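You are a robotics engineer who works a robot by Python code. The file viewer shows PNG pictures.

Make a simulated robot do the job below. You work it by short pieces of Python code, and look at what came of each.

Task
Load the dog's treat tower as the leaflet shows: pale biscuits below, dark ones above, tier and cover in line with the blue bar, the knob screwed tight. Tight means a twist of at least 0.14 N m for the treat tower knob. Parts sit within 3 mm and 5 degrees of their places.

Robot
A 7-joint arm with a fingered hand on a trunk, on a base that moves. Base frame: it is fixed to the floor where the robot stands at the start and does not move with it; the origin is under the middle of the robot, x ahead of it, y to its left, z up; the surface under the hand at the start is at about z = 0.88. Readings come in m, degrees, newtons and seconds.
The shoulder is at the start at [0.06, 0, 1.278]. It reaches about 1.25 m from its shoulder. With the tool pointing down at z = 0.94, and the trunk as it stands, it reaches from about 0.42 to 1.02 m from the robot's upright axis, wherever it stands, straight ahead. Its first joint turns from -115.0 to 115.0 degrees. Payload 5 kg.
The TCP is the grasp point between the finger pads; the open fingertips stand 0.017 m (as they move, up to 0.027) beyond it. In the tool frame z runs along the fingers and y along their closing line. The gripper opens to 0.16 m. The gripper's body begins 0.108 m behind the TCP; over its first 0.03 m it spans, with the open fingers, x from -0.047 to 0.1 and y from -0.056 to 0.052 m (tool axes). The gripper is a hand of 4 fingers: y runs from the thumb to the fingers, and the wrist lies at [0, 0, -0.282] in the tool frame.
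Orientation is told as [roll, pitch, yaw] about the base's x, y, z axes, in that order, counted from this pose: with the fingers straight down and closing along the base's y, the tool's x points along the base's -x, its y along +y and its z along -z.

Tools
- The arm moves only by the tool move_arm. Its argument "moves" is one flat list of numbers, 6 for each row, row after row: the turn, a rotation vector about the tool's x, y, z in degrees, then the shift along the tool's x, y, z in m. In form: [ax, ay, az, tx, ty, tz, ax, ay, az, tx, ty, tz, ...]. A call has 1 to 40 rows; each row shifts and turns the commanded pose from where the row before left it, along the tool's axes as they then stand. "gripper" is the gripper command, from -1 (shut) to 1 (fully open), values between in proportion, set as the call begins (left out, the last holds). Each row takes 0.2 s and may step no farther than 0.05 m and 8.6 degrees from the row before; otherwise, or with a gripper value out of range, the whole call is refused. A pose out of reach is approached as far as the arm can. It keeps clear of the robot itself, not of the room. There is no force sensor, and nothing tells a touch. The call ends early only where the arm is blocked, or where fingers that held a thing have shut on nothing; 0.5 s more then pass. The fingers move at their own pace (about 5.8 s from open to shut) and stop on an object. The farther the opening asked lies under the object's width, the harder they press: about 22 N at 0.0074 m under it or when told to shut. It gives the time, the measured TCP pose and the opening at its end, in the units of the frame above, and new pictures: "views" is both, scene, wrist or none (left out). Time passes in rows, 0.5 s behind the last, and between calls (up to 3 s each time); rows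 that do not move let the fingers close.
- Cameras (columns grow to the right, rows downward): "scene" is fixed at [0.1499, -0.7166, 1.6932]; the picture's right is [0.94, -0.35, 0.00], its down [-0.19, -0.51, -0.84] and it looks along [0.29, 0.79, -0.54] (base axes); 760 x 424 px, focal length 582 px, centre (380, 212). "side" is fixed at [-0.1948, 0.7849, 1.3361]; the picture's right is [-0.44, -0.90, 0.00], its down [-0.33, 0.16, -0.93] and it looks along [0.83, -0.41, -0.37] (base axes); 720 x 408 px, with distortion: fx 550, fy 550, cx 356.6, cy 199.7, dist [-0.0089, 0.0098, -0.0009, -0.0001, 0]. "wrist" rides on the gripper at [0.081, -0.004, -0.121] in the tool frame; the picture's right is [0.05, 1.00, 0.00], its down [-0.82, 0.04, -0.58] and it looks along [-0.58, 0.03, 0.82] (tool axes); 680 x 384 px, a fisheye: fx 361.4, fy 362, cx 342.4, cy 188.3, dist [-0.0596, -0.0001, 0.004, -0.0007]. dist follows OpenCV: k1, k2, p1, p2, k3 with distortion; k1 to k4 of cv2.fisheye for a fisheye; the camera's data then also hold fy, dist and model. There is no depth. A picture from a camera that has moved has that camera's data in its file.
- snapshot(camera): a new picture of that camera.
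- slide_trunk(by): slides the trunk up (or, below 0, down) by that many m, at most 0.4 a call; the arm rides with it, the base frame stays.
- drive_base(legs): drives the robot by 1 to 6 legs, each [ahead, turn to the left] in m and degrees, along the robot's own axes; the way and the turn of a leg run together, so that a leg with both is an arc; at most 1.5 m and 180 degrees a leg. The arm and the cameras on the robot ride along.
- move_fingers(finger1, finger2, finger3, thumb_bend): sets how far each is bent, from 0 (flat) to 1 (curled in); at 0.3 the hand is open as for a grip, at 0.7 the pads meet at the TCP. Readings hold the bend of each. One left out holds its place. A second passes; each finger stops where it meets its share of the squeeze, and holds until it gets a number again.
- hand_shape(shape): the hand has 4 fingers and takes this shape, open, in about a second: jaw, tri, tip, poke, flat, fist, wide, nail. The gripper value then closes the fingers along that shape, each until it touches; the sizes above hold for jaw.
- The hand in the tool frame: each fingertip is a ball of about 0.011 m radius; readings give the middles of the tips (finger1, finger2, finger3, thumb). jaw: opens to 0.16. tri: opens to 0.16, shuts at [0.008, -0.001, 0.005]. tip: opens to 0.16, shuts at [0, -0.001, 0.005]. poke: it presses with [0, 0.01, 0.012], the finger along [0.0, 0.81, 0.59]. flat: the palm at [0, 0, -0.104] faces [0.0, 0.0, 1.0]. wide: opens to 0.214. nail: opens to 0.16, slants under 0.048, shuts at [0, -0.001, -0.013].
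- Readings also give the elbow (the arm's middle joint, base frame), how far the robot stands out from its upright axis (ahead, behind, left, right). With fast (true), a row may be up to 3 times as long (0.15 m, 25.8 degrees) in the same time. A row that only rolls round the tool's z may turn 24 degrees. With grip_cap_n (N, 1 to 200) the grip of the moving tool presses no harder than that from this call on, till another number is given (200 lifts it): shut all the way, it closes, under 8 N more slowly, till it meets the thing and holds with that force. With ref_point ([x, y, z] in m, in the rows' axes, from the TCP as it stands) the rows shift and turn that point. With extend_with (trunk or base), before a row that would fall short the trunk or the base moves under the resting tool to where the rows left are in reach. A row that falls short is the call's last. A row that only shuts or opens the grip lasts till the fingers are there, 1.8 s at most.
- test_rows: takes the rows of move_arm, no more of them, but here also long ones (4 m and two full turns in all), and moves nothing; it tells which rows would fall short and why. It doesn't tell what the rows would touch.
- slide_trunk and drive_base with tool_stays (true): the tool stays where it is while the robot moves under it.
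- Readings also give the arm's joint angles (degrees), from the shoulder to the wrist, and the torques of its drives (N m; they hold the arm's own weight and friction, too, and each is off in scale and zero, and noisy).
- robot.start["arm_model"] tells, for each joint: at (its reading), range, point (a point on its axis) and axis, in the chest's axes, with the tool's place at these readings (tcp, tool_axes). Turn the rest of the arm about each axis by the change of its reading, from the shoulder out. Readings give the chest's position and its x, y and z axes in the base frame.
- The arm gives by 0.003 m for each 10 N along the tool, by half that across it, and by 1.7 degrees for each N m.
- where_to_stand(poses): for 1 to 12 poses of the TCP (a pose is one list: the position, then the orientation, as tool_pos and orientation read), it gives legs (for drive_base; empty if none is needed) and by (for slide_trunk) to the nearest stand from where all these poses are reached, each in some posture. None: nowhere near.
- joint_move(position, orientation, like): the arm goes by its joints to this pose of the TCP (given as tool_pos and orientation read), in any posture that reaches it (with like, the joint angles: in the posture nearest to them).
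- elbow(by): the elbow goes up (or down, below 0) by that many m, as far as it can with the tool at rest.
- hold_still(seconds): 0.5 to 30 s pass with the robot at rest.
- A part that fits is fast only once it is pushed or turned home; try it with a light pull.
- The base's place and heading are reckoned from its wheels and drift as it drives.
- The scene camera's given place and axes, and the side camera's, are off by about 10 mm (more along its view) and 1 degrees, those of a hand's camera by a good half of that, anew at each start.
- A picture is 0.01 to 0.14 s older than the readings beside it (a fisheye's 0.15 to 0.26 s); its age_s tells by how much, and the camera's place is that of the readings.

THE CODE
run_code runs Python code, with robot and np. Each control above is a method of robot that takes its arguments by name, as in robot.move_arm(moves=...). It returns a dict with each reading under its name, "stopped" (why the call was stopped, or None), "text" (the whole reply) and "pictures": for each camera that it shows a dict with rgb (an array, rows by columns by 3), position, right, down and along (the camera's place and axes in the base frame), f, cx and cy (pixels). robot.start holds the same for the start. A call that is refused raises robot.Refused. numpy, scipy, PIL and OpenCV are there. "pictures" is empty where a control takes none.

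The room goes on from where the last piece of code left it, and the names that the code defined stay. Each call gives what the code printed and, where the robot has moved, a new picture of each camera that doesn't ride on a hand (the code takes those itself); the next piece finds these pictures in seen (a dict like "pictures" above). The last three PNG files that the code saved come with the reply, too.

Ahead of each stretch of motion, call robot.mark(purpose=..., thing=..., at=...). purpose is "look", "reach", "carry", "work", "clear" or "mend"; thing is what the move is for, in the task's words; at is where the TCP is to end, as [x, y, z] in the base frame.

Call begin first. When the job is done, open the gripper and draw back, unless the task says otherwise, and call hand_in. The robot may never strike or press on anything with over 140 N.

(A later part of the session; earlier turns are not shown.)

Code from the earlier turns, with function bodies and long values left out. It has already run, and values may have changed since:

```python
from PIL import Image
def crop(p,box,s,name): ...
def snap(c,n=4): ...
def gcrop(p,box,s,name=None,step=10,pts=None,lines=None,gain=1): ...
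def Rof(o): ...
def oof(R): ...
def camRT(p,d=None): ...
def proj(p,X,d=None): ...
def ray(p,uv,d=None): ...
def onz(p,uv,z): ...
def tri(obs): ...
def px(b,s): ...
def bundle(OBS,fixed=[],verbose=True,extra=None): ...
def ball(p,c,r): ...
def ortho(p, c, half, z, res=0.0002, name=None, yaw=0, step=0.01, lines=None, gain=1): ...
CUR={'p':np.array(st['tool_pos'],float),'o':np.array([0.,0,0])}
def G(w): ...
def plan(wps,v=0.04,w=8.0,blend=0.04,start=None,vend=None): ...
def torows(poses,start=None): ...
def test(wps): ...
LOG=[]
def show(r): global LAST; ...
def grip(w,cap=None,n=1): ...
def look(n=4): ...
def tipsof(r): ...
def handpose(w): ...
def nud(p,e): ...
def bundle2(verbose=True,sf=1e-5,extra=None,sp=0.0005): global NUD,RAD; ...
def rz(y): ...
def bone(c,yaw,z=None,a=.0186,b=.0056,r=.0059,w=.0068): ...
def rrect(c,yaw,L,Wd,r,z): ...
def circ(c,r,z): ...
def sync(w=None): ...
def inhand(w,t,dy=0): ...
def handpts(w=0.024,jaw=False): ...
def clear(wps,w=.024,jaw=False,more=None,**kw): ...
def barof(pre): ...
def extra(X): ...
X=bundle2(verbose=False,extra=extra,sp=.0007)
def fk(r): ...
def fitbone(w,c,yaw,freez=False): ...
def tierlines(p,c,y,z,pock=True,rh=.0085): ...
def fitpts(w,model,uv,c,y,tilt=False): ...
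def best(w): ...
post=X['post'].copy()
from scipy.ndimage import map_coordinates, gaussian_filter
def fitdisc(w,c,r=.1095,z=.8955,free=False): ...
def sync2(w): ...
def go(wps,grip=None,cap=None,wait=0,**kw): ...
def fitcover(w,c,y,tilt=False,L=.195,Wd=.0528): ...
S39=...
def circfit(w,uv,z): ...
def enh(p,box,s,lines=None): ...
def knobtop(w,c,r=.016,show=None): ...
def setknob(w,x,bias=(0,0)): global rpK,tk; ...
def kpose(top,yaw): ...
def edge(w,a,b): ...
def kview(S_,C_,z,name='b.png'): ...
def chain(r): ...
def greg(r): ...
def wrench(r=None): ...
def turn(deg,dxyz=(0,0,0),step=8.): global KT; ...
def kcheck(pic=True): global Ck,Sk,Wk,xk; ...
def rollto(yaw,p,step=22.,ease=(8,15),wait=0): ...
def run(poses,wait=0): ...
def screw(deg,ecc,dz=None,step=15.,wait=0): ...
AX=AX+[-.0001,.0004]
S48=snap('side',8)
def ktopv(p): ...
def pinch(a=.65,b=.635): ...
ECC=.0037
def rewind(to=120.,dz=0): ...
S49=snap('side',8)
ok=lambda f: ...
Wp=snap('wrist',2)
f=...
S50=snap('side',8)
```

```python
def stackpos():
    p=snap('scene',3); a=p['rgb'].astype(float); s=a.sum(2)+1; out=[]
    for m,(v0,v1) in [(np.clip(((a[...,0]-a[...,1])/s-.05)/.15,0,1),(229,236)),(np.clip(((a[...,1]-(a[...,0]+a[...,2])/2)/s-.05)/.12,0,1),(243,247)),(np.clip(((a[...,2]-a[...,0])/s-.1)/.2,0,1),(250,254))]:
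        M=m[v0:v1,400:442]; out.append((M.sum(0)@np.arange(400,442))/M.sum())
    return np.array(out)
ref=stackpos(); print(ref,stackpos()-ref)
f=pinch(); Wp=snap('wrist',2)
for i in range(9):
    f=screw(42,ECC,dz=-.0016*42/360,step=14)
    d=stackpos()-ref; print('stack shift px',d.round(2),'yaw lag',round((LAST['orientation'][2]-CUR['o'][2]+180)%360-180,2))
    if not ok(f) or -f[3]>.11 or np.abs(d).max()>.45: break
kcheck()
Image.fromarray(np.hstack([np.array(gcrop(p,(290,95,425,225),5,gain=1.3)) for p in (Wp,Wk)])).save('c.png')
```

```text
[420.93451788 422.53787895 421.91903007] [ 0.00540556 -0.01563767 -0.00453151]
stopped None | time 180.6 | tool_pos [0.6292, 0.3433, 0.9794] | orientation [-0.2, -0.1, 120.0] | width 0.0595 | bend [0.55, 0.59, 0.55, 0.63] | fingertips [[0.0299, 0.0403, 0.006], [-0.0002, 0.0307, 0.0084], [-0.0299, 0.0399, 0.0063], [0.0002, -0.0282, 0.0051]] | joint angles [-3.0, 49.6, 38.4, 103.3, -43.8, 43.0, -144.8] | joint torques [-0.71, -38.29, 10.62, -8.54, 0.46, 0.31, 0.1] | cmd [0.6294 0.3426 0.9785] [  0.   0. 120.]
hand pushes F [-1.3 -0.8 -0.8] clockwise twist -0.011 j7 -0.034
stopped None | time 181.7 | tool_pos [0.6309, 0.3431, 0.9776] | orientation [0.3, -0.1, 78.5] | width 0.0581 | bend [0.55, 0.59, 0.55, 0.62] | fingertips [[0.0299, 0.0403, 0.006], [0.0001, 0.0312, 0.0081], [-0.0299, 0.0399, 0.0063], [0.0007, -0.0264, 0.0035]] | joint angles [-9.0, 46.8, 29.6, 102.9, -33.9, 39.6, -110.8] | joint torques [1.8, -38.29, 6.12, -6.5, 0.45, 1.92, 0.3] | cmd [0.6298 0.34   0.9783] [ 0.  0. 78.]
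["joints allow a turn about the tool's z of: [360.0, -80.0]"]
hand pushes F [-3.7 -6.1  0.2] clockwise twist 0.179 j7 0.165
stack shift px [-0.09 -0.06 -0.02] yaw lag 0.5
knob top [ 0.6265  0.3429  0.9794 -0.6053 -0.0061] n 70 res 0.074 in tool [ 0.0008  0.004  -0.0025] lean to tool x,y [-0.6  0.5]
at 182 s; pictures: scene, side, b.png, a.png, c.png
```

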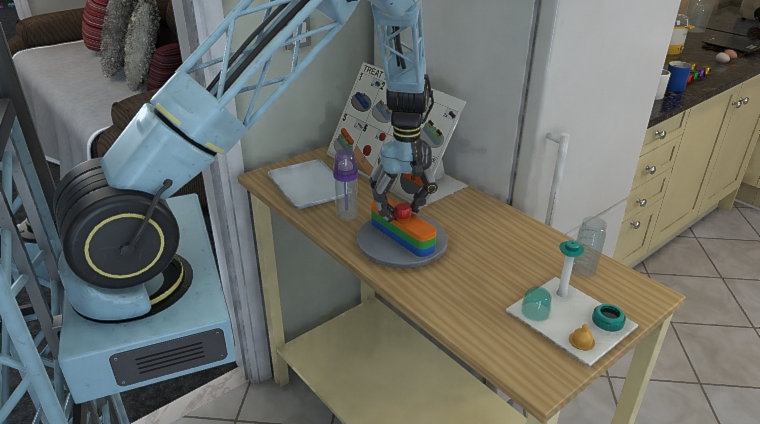

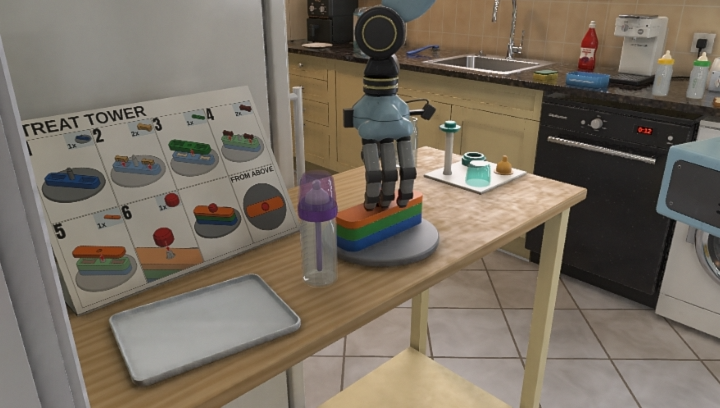

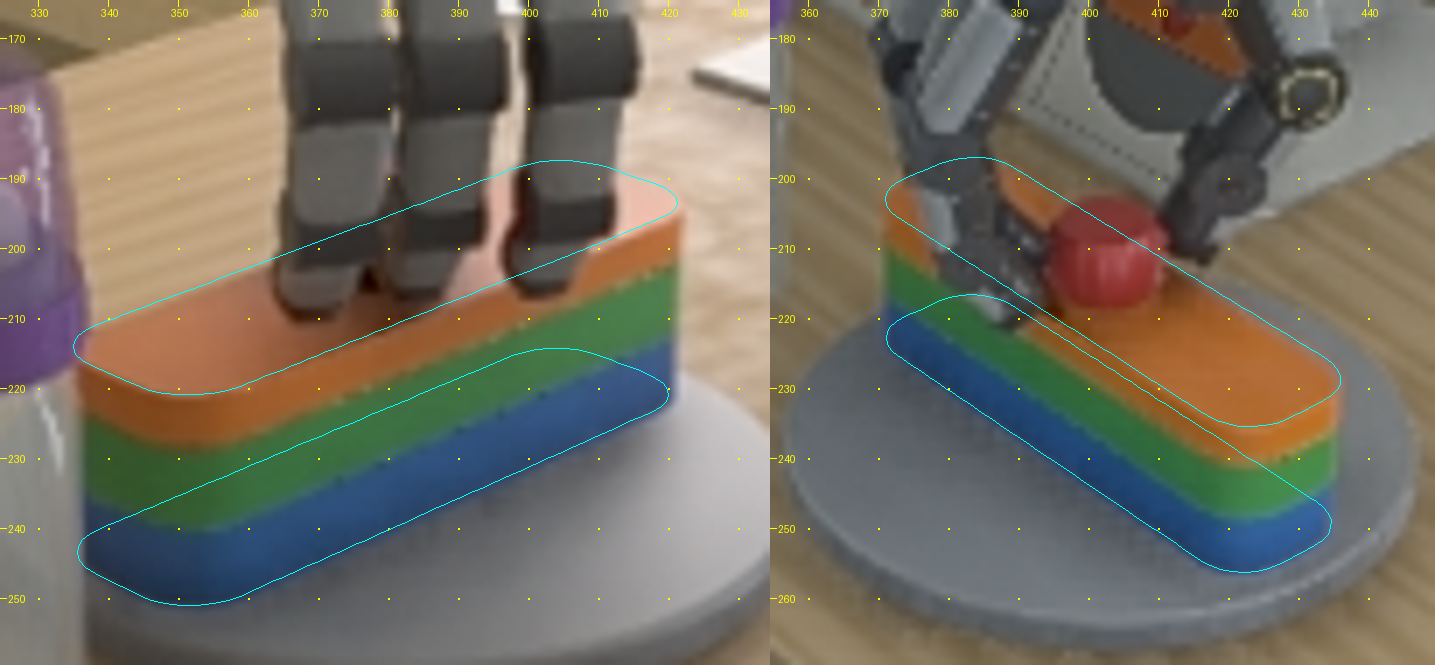

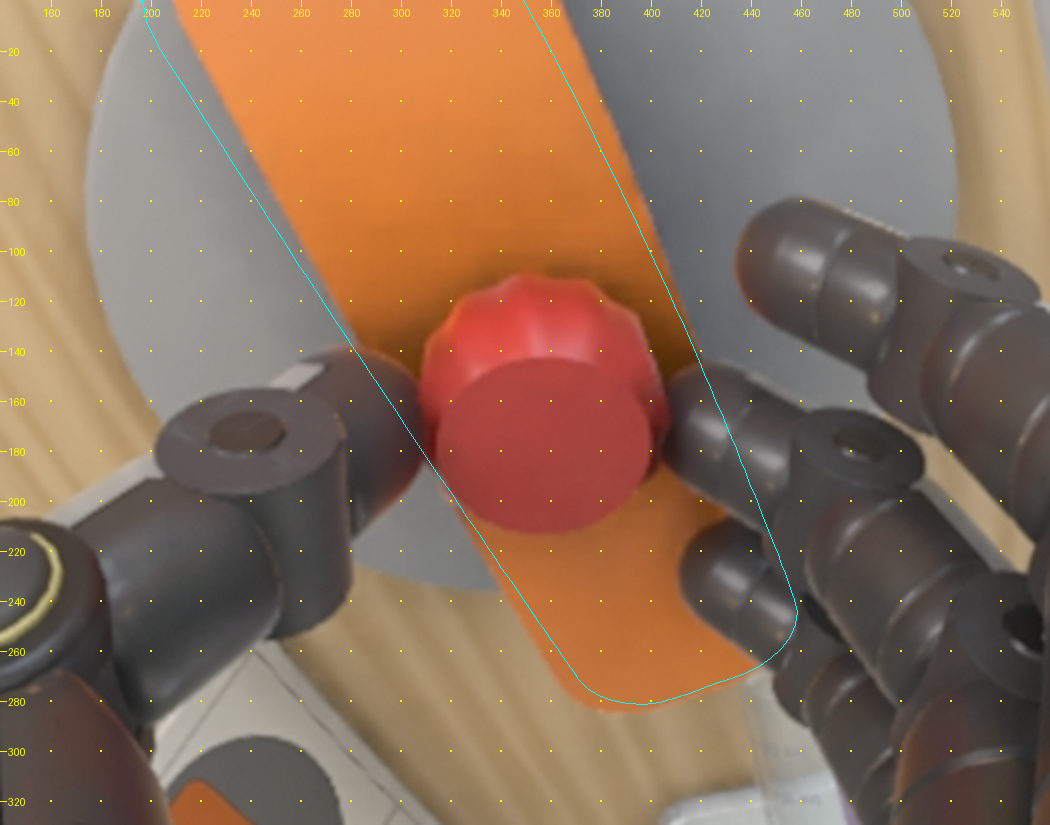

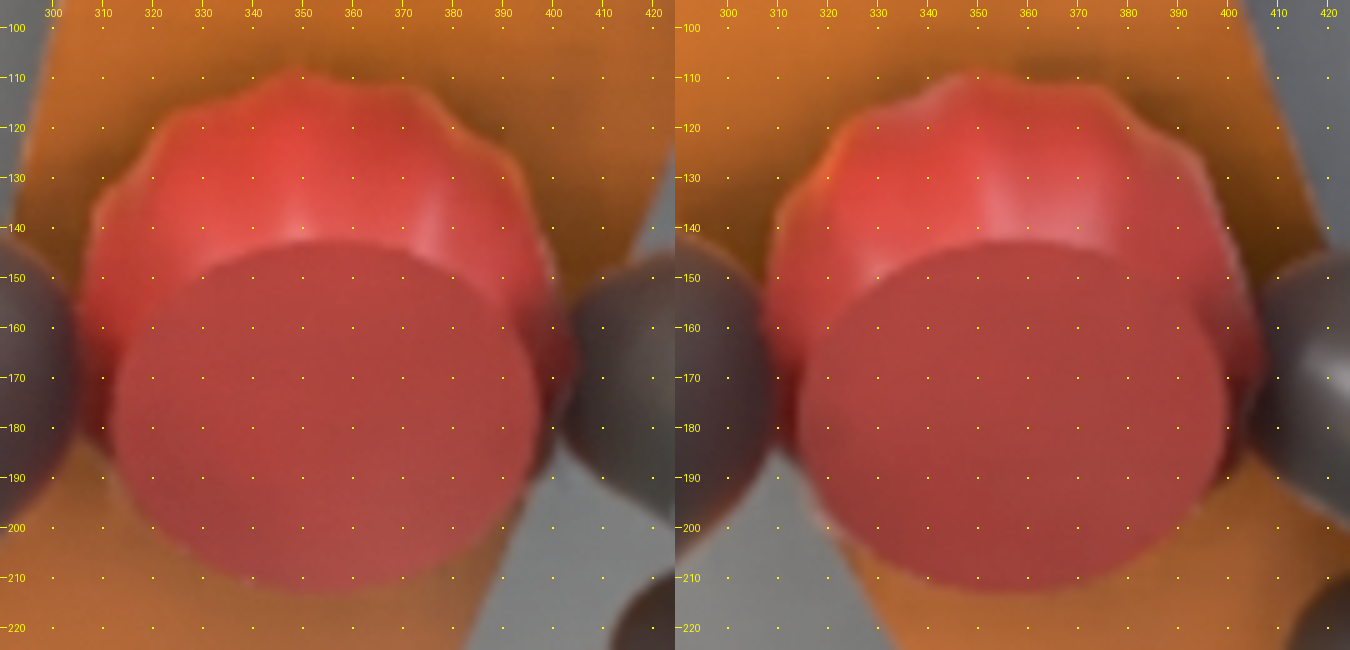

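```python
J7=np.mean([r['joint torques'][6] for c,r in LOG[:60]]); print('j7 zero',J7)
def twist(n=4):
    out=[]
    for i in range(n):
        r=robot.hold_still(seconds=.5); f=wrench(r); Ft=Rof(CUR['o']).T@f[:3]; out.append([r['joint torques'][6]-J7+ECC*Ft[0],*Ft])
    show(r); print('knob twist, F tool',np.mean(out,0).round(3)); return np.mean(out,0)
twist(4)
def flute(w):
    w=best(w); x=knobtop(w,inhand(w,[0,.0035,-.002])[0],r=.0162); a=gaussian_filter(w['rgb'].astype(float),(.6,.6,0))
    m=(a[...,1]-a[...,2])/(a[...,0]+1); R,t=handpose(w); a0=np.arctan2(R[1,0],R[0,0]); th=np.radians(np.arange(-50,51,2.)); rr=np.linspace(.0165,.0215,51); E=[]
    for k in th:
        uv=proj(w,np.c_[x[0]+rr*np.cos(a0+k),x[1]+rr*np.sin(a0+k),np.full(51,x[2]-.0225)]); s=np.stack([map_coordinates(a[...,c],uv.T[::-1],order=3,prefilter=False) for c in range(3)],1)
        E.append(rr[np.linalg.norm(np.gradient(s,axis=0),axis=1).argmax()])
    E=np.array(E); A=np.c_[np.ones_like(th),th,th**2,np.cos(12*th),np.sin(12*th)]; c=np.linalg.lstsq(A,E,rcond=None)[0]
    ph=np.degrees(np.arctan2(c[4],c[3]))/12; print('flute phase in hand',round(ph,1),'amp',round(np.hypot(c[3],c[4])*1000,2)); return ph
Wa=look(4)[0]; flute(Wa); flute(Wk)
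Image.fromarray(np.hstack([np.array(gcrop(p,(290,95,425,225),5,gain=1.3)) for p in (Wk,Wa)])).save('c.png')
```

```text
j7 zero 0.13333333333333333
hand pushes F [-3.9 -5.6  0.7] clockwise twist 0.104 j7 0.085
hand pushes F [-4.  -5.8 -0.3] clockwise twist 0.188 j7 0.165
hand pushes F [-3.8 -5.9  0.1] clockwise twist 0.16 j7 0.135
hand pushes F [-3.8 -5.4 -0.3] clockwise twist 0.192 j7 0.215
stopped None | time 183.7 | tool_pos [0.6309, 0.3431, 0.9776] | orientation [0.3, -0.1, 78.5] | width 0.0581 | bend [0.55, 0.59, 0.55, 0.62] | fingertips [[0.0299, 0.0403, 0.006], [0.0001, 0.0312, 0.0081], [-0.0299, 0.0399, 0.0063], [0.0007, -0.0264, 0.0035]] | joint angles [-9.0, 46.8, 29.6, 102.9, -34.0, 39.6, -110.9] | joint torques [0.84, -38.5, 6.37, -6.06, 0.45, 1.73, 0.35] | cmd [0.6298 0.34   0.9783] [ 0.  0. 78.]
knob twist, F tool [ 0.175  6.325  2.615 -0.036]
knob top [ 0.6261  0.342   0.9795 -0.7774 -0.2865] n 67 res 0.066 in tool [ 0.0018  0.0043 -0.0026] lean to tool x,y [-0.7  0.8]
flute phase in hand 13.9 amp 0.47
knob top [ 0.6265  0.3429  0.9794 -0.58   -0.0146] n 70 res 0.068 in tool [ 0.0008  0.004  -0.0025] lean to tool x,y [-0.6  0.5]
flute phase in hand 10.7 amp 0.51
at 184 s; pictures: scene, side, c.png
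```

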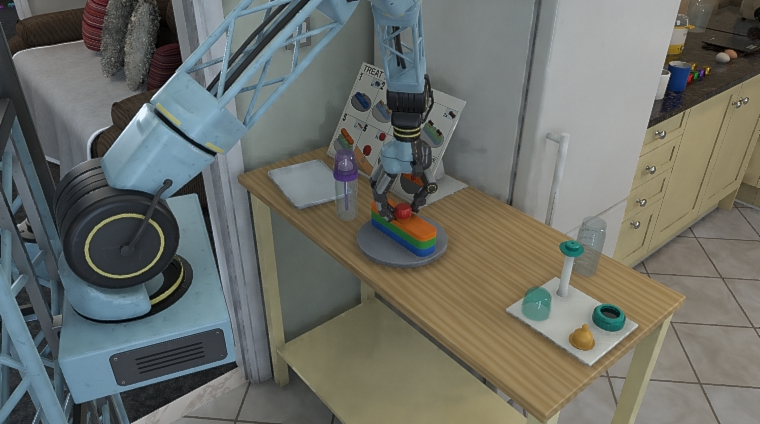

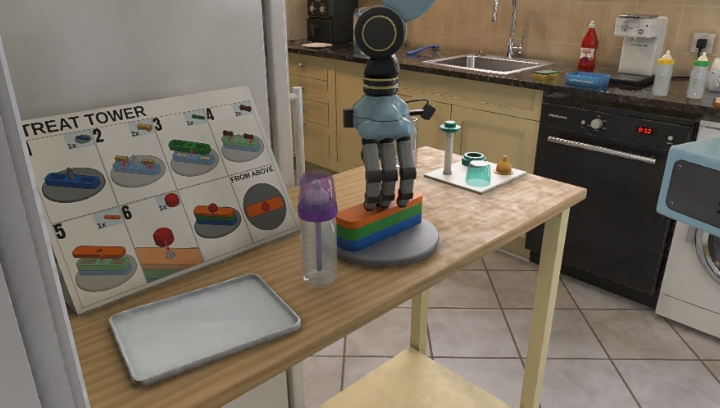

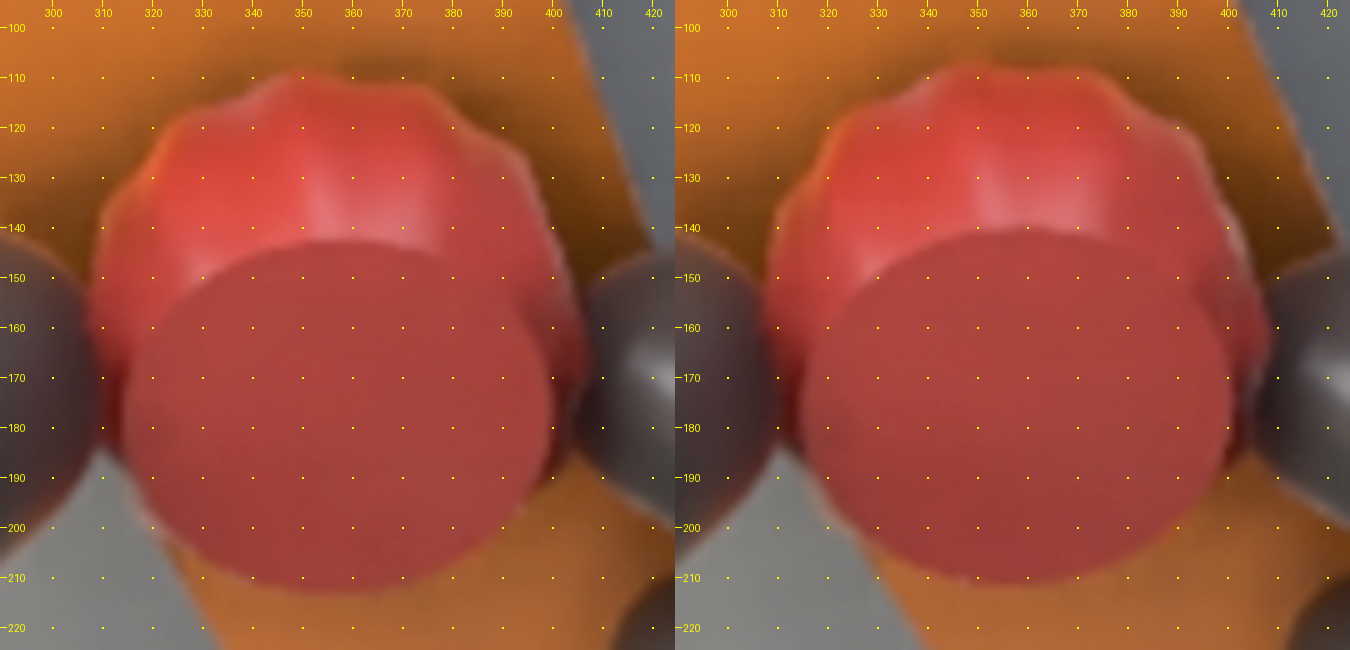

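```python
robot.mark(purpose='work',thing='treat tower knob',at=CUR['p'].tolist())
show(robot.move_fingers(finger2=.7)); f=wrench(); print((Rof(CUR['o']).T@f[:3]).round(1))
y1_=CUR['o'][2]-4; ps=np.array([np.r_[np.r_[AX,CUR['p'][2]]-Rof([0,0,y])@[0,ECC,0],0,0,y] for y in (y1_+2,y1_)])
r=robot.move_arm(moves=torows(ps)+[0.]*6,grip_cap_n=24); CUR['p']=ps[-1][:3].copy(); CUR['o']=ps[-1][3:].copy(); show(r); wrench()
twist(3); print('stack',(stackpos()-ref).round(2))
kcheck(); flute(Wk)
```

```text
stopped None | time 184.6 | tool_pos [0.6308, 0.3415, 0.9768] | orientation [0.3, 0.0, 78.3] | width 0.0593 | bend [0.55, 0.58, 0.55, 0.64] | fingertips [[0.0299, 0.0403, 0.006], [0.0004, 0.0313, 0.0099], [-0.0299, 0.0399, 0.0063], [-0.0002, -0.027, 0.0052]] | joint angles [-8.9, 46.7, 29.5, 103.0, -33.9, 39.6, -110.7] | joint torques [-0.36, -37.93, 8.6, -8.32, 0.59, 0.64, 0.17] | cmd [0.6298 0.34   0.9783] [ 0.  0. 78.]
hand pushes F [-2.3 -1.4 -0.9] clockwise twist 0.053 j7 0.035
[1.8 1.9 0.9]
stopped None | time 185.7 | tool_pos [0.6302, 0.3415, 0.9779] | orientation [0.1, 0.0, 74.1] | width 0.0602 | bend [0.55, 0.58, 0.55, 0.63] | fingertips [[0.0299, 0.0403, 0.006], [-0.0003, 0.0309, 0.0109], [-0.0299, 0.0399, 0.0063], [-0.0004, -0.0283, 0.0051]] | joint angles [-9.7, 46.3, 28.5, 103.1, -32.9, 39.3, -107.2] | joint torques [-2.25, -38.31, 8.74, -8.31, 0.55, -0.15, 0.19] | cmd [0.6298 0.3398 0.9783] [ 0.  0. 74.]
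hand pushes F [-1.3  0.9 -2.4] clockwise twist 0.033 j7 0.055
hand pushes F [-4.9  1.7 -1.5] clockwise twist -0.003 j7 -0.044
hand pushes F [-4.6  1.8 -1.6] clockwise twist -0.054 j7 -0.095
hand pushes F [-4.8  2.1 -1.5] clockwise twist -0.11 j7 -0.125
stopped None | time 187.2 | tool_pos [0.6319, 0.3403, 0.9787] | orientation [0.1, 0.0, 74.0] | width 0.0585 | bend [0.55, 0.58, 0.55, 0.65] | fingertips [[0.0299, 0.0403, 0.006], [0.0008, 0.0322, 0.0114], [-0.0299, 0.0399, 0.0063], [-0.0001, -0.0261, 0.0056]] | joint angles [-9.7, 46.2, 28.5, 103.1, -32.9, 39.2, -107.1] | joint torques [-3.33, -37.46, 11.0, -6.99, 1.16, 0.13, 0.01] | cmd [0.6298 0.3398 0.9783] [ 0.  0. 74.]
knob twist, F tool [-0.088 -0.451  5.058  1.513]
stack [-0.06 -0.05 -0.03]
knob top [ 0.6273  0.342   0.9794 -1.1125 -0.294 ] n 70 res 0.049 in tool [ 0.0001  0.0048 -0.0009] lean to tool x,y [-0.9  0.7]
knob top [ 0.6273  0.342   0.9794 -1.0917 -0.2982] n 70 res 0.053 in tool [ 0.0001  0.0048 -0.0009] lean to tool x,y [-0.9  0.7]
flute phase in hand -11.8 amp 0.56
at 187 s; pictures: scene, side, b.png, a.png
```

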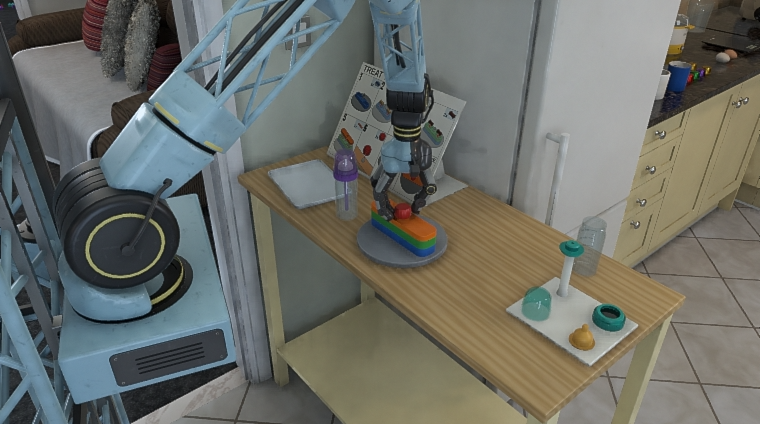

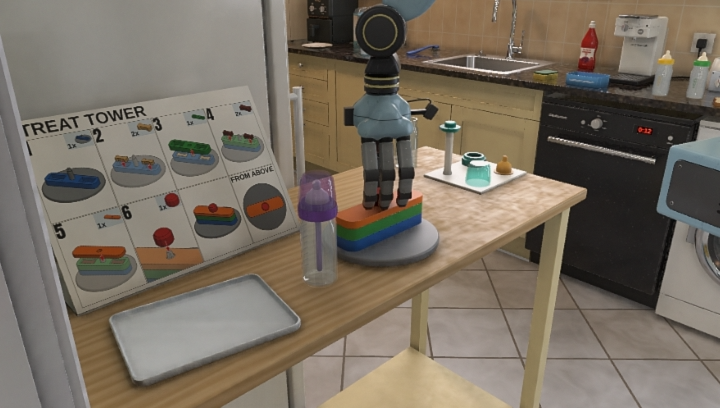

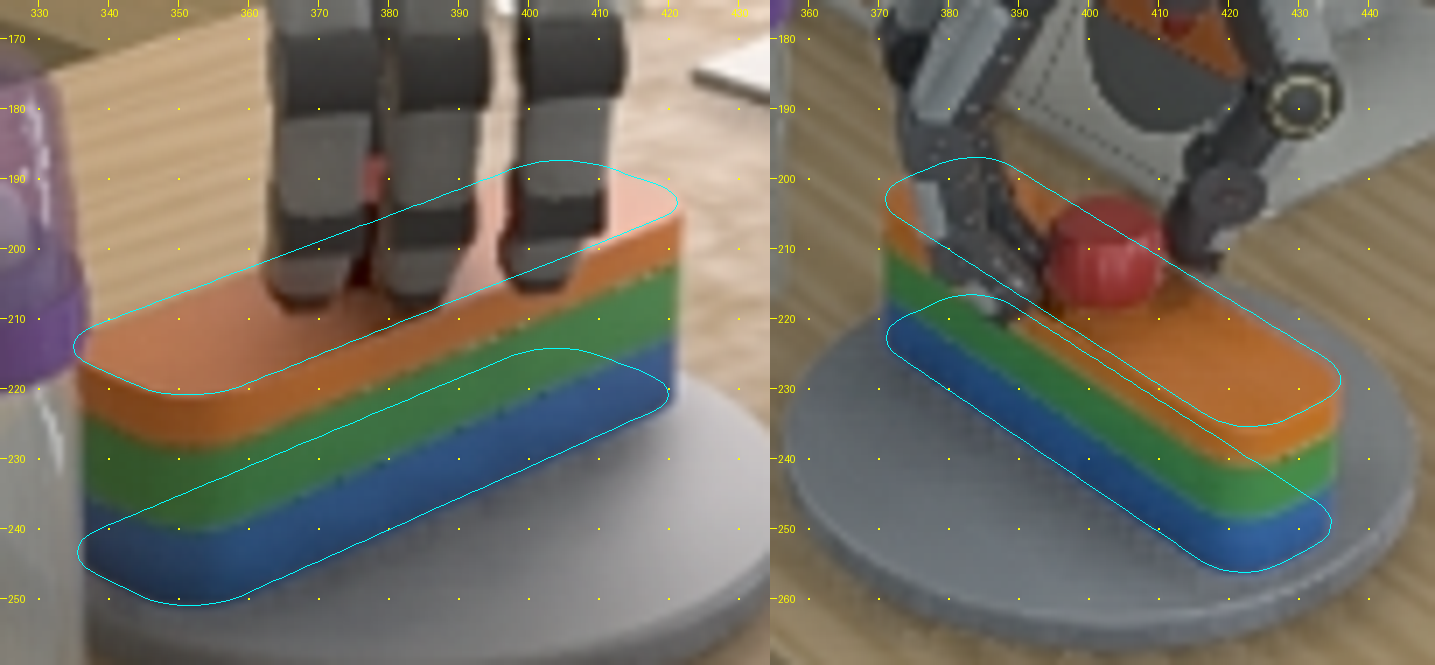

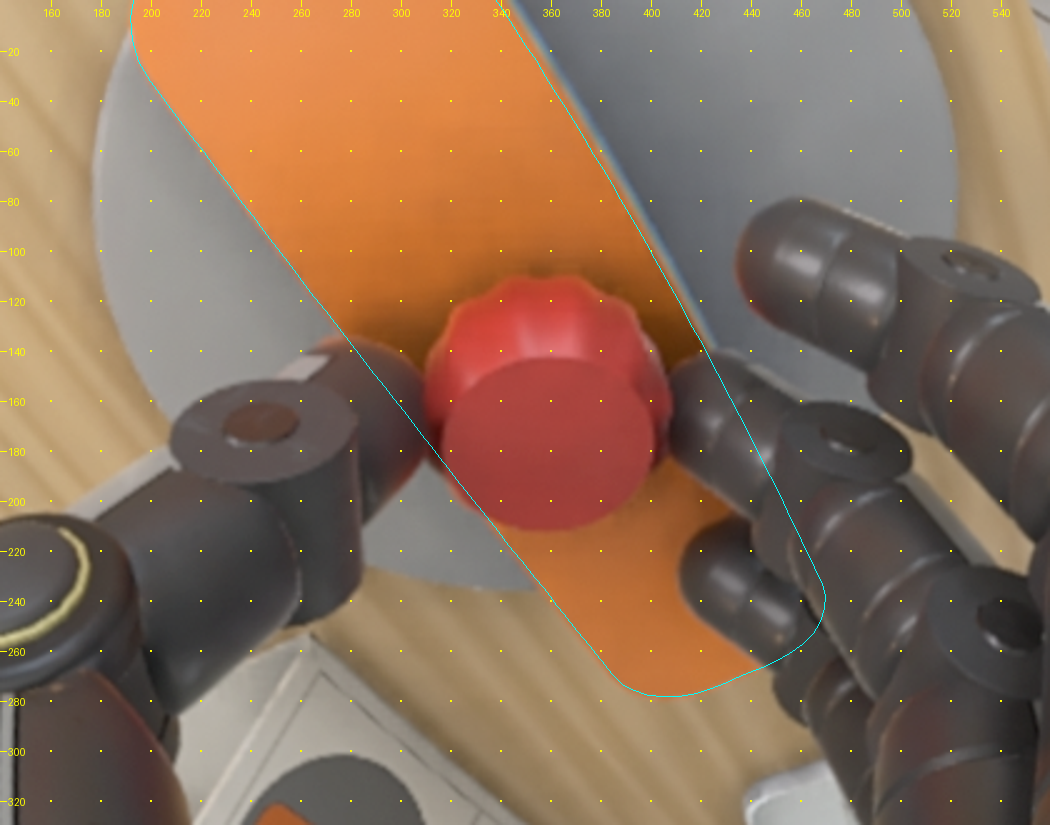

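```python
ECC=.0045
f=screw(4,ECC,dz=0,step=2,wait=1)
tw=twist(3); print('stack',(stackpos()-ref).round(2))
kcheck(); flute(Wk)
```

```text
stopped None | time 187.8 | tool_pos [0.6313, 0.3388, 0.9792] | orientation [-0.1, 0.0, 70.4] | width 0.0576 | bend [0.55, 0.58, 0.55, 0.65] | fingertips [[0.0299, 0.0403, 0.006], [-0.0003, 0.0332, 0.0119], [-0.0299, 0.0399, 0.0063], [-0.0001, -0.0261, 0.0056]] | joint angles [-10.3, 45.9, 27.5, 103.2, -32.2, 38.7, -104.1] | joint torques [-0.8, -38.27, 8.09, -7.56, 0.87, 0.46, 0.18] | cmd [0.6304 0.3393 0.9783] [ 0.  0. 70.]
["joints allow a turn about the tool's z of: [350.0, -90.0]"]
hand pushes F [-3.  -0.7 -1.2] clockwise twist 0.095 j7 0.046
hand pushes F [-3.  -1.2 -0.9] clockwise twist 0.067 j7 0.036
hand pushes F [-3.3 -1.  -1.1] clockwise twist 0.005 j7 -0.024
hand pushes F [-3.1 -1.1 -0.9] clockwise twist 0.092 j7 0.086
stopped None | time 189.3 | tool_pos [0.6313, 0.3387, 0.9792] | orientation [-0.1, 0.0, 70.4] | width 0.0576 | bend [0.55, 0.58, 0.55, 0.65] | fingertips [[0.0299, 0.0403, 0.006], [-0.0003, 0.0332, 0.0119], [-0.0299, 0.0399, 0.0063], [-0.0001, -0.0261, 0.0056]] | joint angles [-10.3, 46.0, 27.5, 103.2, -32.2, 38.7, -104.1] | joint torques [-1.07, -38.1, 8.27, -7.62, 0.74, 0.64, 0.22] | cmd [0.6304 0.3393 0.9783] [ 0.  0. 70.]
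knob twist, F tool [0.043 2.079 2.584 0.968]
stack [-0.07 -0.05 -0.01]
knob top [ 0.6272  0.3412  0.9795 -1.3158  0.0257] n 68 res 0.054 in tool [-0.0004  0.0052 -0.0015] lean to tool x,y [-1.2  0.4]
knob top [ 0.6272  0.3412  0.9796 -1.301   0.0683] n 68 res 0.047 in tool [-0.0003  0.0051 -0.0015] lean to tool x,y [-1.2  0.3]
flute phase in hand -8.2 amp 0.47
at 189 s; pictures: scene, side, b.png, a.png
```

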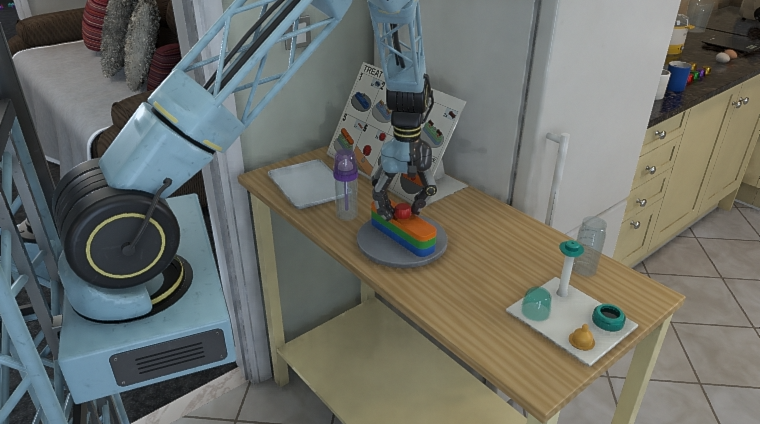

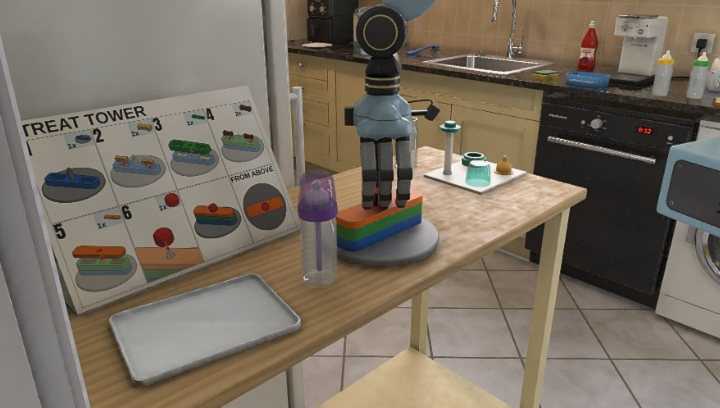

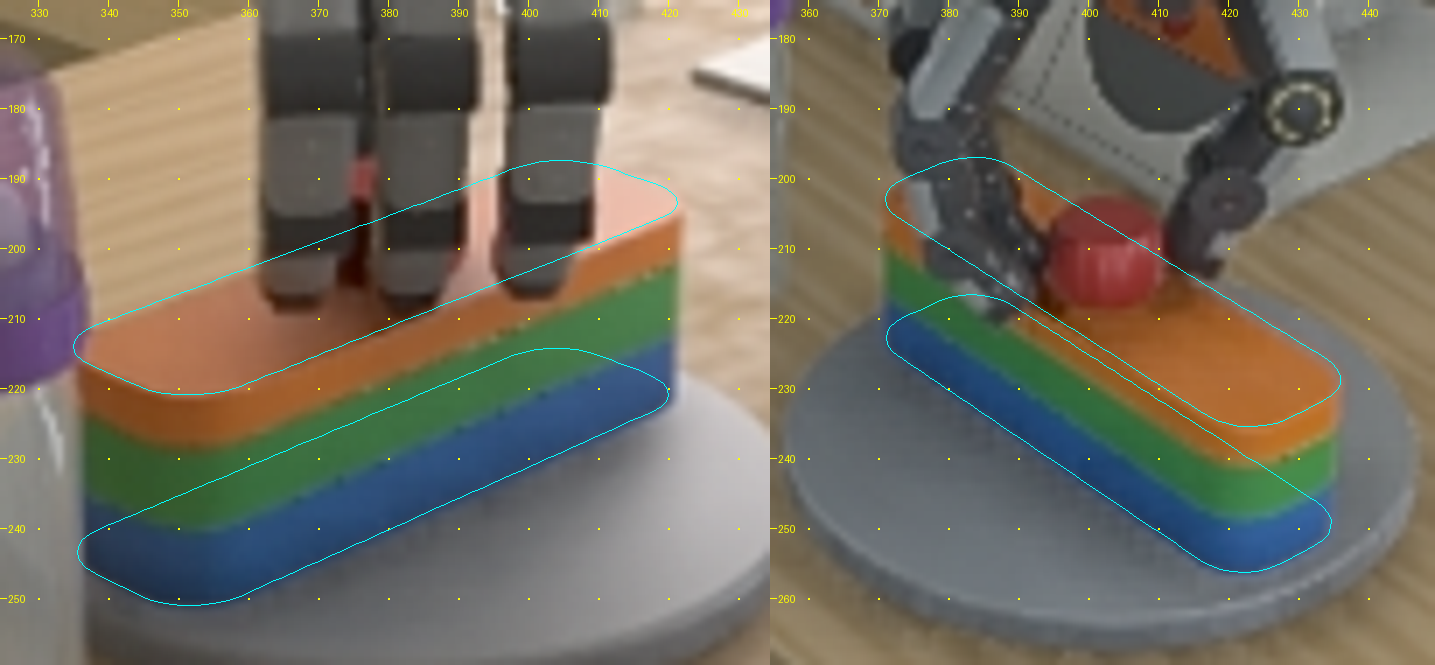

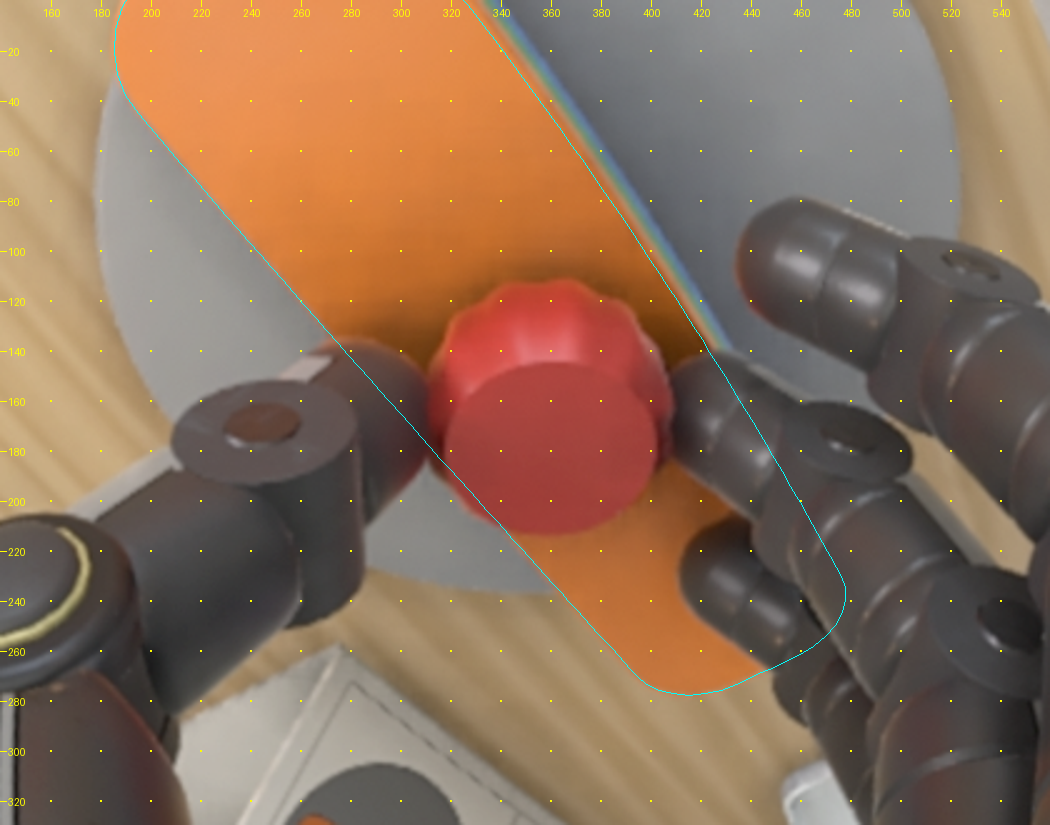

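```python
ECC=.0048
f=screw(6,ECC,dz=0,step=3,wait=0)
tw=twist(3); print('stack',(stackpos()-ref).round(2))
kcheck(); flute(Wk)
```

```text
stopped None | time 190.2 | tool_pos [0.6312, 0.3383, 0.9787] | orientation [-0.1, 0.1, 64.3] | width 0.0576 | bend [0.55, 0.58, 0.55, 0.65] | fingertips [[0.0299, 0.0403, 0.006], [0.0002, 0.0324, 0.0119], [-0.0299, 0.0399, 0.0063], [0.0002, -0.0253, 0.0055]] | joint angles [-11.2, 45.6, 26.1, 103.3, -30.6, 38.2, -99.2] | joint torques [-1.29, -37.59, 7.29, -6.91, 0.73, 0.55, 0.18] | cmd [0.6305 0.3387 0.9783] [ 0.  0. 64.]
["joints allow a turn about the tool's z of: [340.0, -100.0]"]
hand pushes F [-3.  -1.  -2.6] clockwise twist 0.062 j7 0.045
hand pushes F [ 2.1 -1.3 -2.4] clockwise twist -0.009 j7 -0.015
hand pushes F [ 1.5 -0.1 -1.7] clockwise twist 0.011 j7 0.005
hand pushes F [ 1.1  0.1 -2.4] clockwise twist 0.024 j7 0.025
stopped None | time 191.7 | tool_pos [0.6313, 0.3391, 0.9793] | orientation [0.1, 0.0, 64.3] | width 0.0586 | bend [0.55, 0.58, 0.55, 0.63] | fingertips [[0.0299, 0.0403, 0.006], [-0.0005, 0.032, 0.0124], [-0.0299, 0.0399, 0.0063], [0.0002, -0.0255, 0.0039]] | joint angles [-11.2, 45.6, 26.2, 103.3, -30.5, 38.3, -99.2] | joint torques [-0.43, -38.14, 7.57, -10.25, 0.18, -0.24, 0.16] | cmd [0.6305 0.3387 0.9783] [ 0.  0. 64.]
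knob twist, F tool [ 0.005 -0.313 -1.595  2.127]
stack [-0.05 -0.02 -0.  ]
knob top [ 0.6274  0.3424  0.9793 -0.9003  0.1759] n 67 res 0.072 in tool [-0.0011  0.0053 -0.001 ] lean to tool x,y [-0.9  0.3]
knob top [ 0.6274  0.3424  0.9793 -0.9178  0.1997] n 68 res 0.071 in tool [-0.0011  0.0053 -0.001 ] lean to tool x,y [-0.9  0.3]
flute phase in hand -1.9 amp 0.49
at 192 s; pictures: scene, side, b.png, a.png
```

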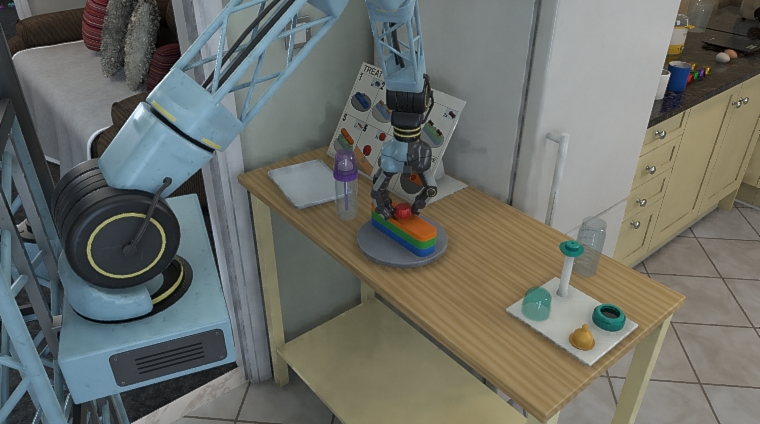

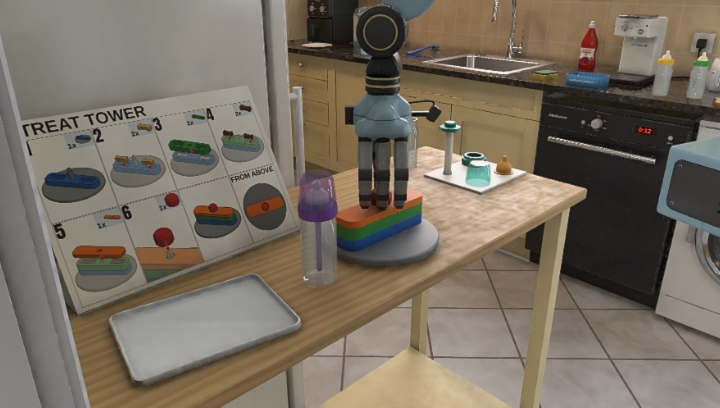

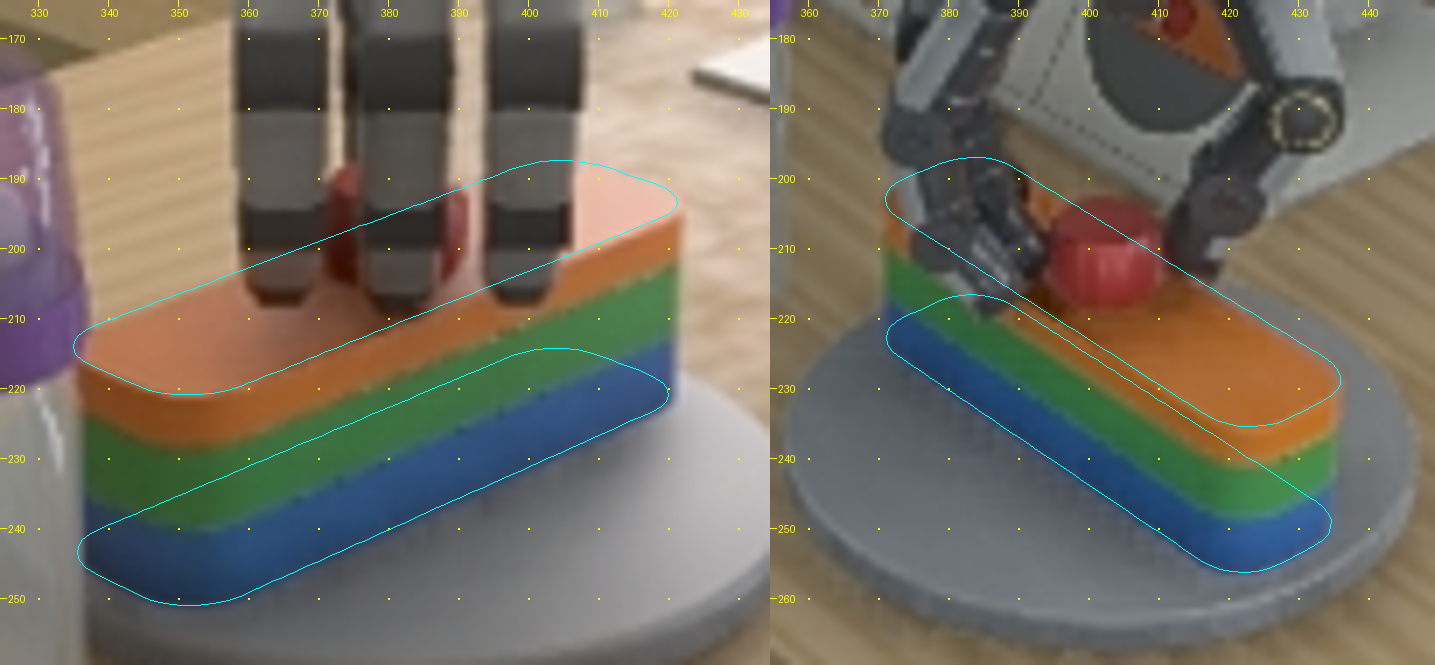

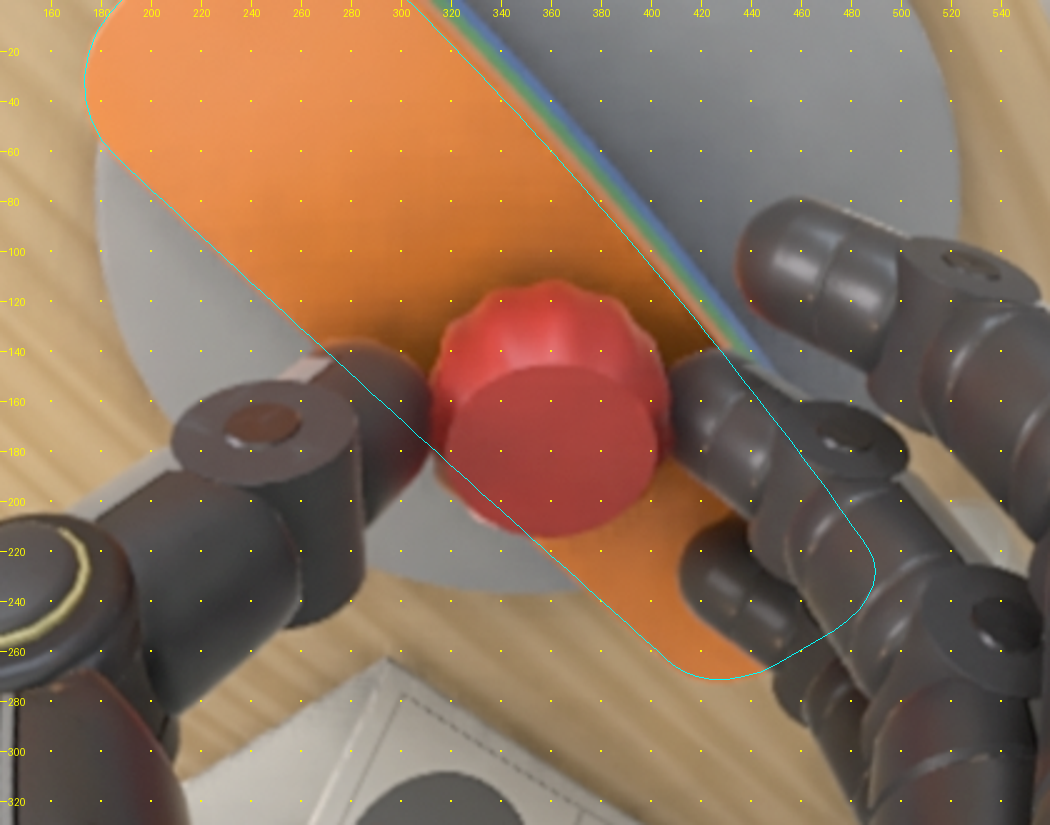

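```python
ph0=flute(Wk); yw0=oof(handpose(best(Wk))[0])[2]
f=screw(14,ECC,dz=.0007,step=14,wait=0)
tw=twist(2); print('stack',(stackpos()-ref).round(2))
kcheck(); ph=flute(Wk); yw=oof(handpose(best(Wk))[0])[2]; print('hand turned',yw0-yw,'knob advanced',((yw0+ph0)-(yw+ph)+10)%30-10)
```

```text
knob top [ 0.6274  0.3424  0.9793 -0.9178  0.1997] n 68 res 0.071 in tool [-0.0011  0.0053 -0.001 ] lean to tool x,y [-0.9  0.3]
flute phase in hand -1.9 amp 0.49
stopped None | time 192.4 | tool_pos [0.6289, 0.3375, 0.9783] | orientation [0.2, -0.1, 50.3] | width 0.0594 | bend [0.55, 0.58, 0.55, 0.63] | fingertips [[0.0299, 0.0403, 0.006], [0.0, 0.0313, 0.0121], [-0.0299, 0.0399, 0.0063], [0.0004, -0.0265, 0.0053]] | joint angles [-13.2, 44.8, 23.1, 103.5, -26.8, 37.2, -88.3] | joint torques [-0.4, -37.73, 5.93, -10.7, -0.12, -0.66, 0.27] | cmd [0.6299 0.3377 0.979 ] [ 0.  0. 50.]
["joints allow a turn about the tool's z of: [330.0, -110.0]"]
hand pushes F [ 3.1  0.3 -4.5] clockwise twist 0.089 j7 0.135
hand pushes F [ 1.8  1.4 -3.5] clockwise twist 0.046 j7 0.025
hand pushes F [ 2.4  1.6 -4.6] clockwise twist 0.092 j7 0.105
stopped None | time 193.4 | tool_pos [0.6294, 0.3371, 0.9782] | orientation [0.4, 0.0, 50.4] | width 0.0585 | bend [0.55, 0.58, 0.55, 0.63] | fingertips [[0.0299, 0.0403, 0.006], [0.0, 0.0313, 0.0121], [-0.0299, 0.0399, 0.0063], [-0.0005, -0.0263, 0.0042]] | joint angles [-13.0, 44.8, 23.3, 103.5, -26.7, 37.3, -88.5] | joint torques [-0.64, -37.36, 7.22, -10.67, 0.2, -0.85, 0.24] | cmd [0.6299 0.3377 0.979 ] [ 0.  0. 50.]
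knob twist, F tool [ 0.055 -2.517 -0.61   4.017]
stack [-0.04 -0.06 -0.04]
knob top [ 0.6274  0.3413  0.9789 -1.2831  0.1188] n 70 res 0.074 in tool [-0.0017  0.0053 -0.0012] lean to tool x,y [-1.   1.1]
knob top [ 0.6274  0.3414  0.9789 -1.1916  0.1979] n 70 res 0.08 in tool [-0.0017  0.0052 -0.0012] lean to tool x,y [-1.  1.]
flute phase in hand 12.1 amp 0.49
hand turned 13.912060678602884 knob advanced -0.10747235851377468
at 193 s; pictures: scene, side, b.png, a.png
```

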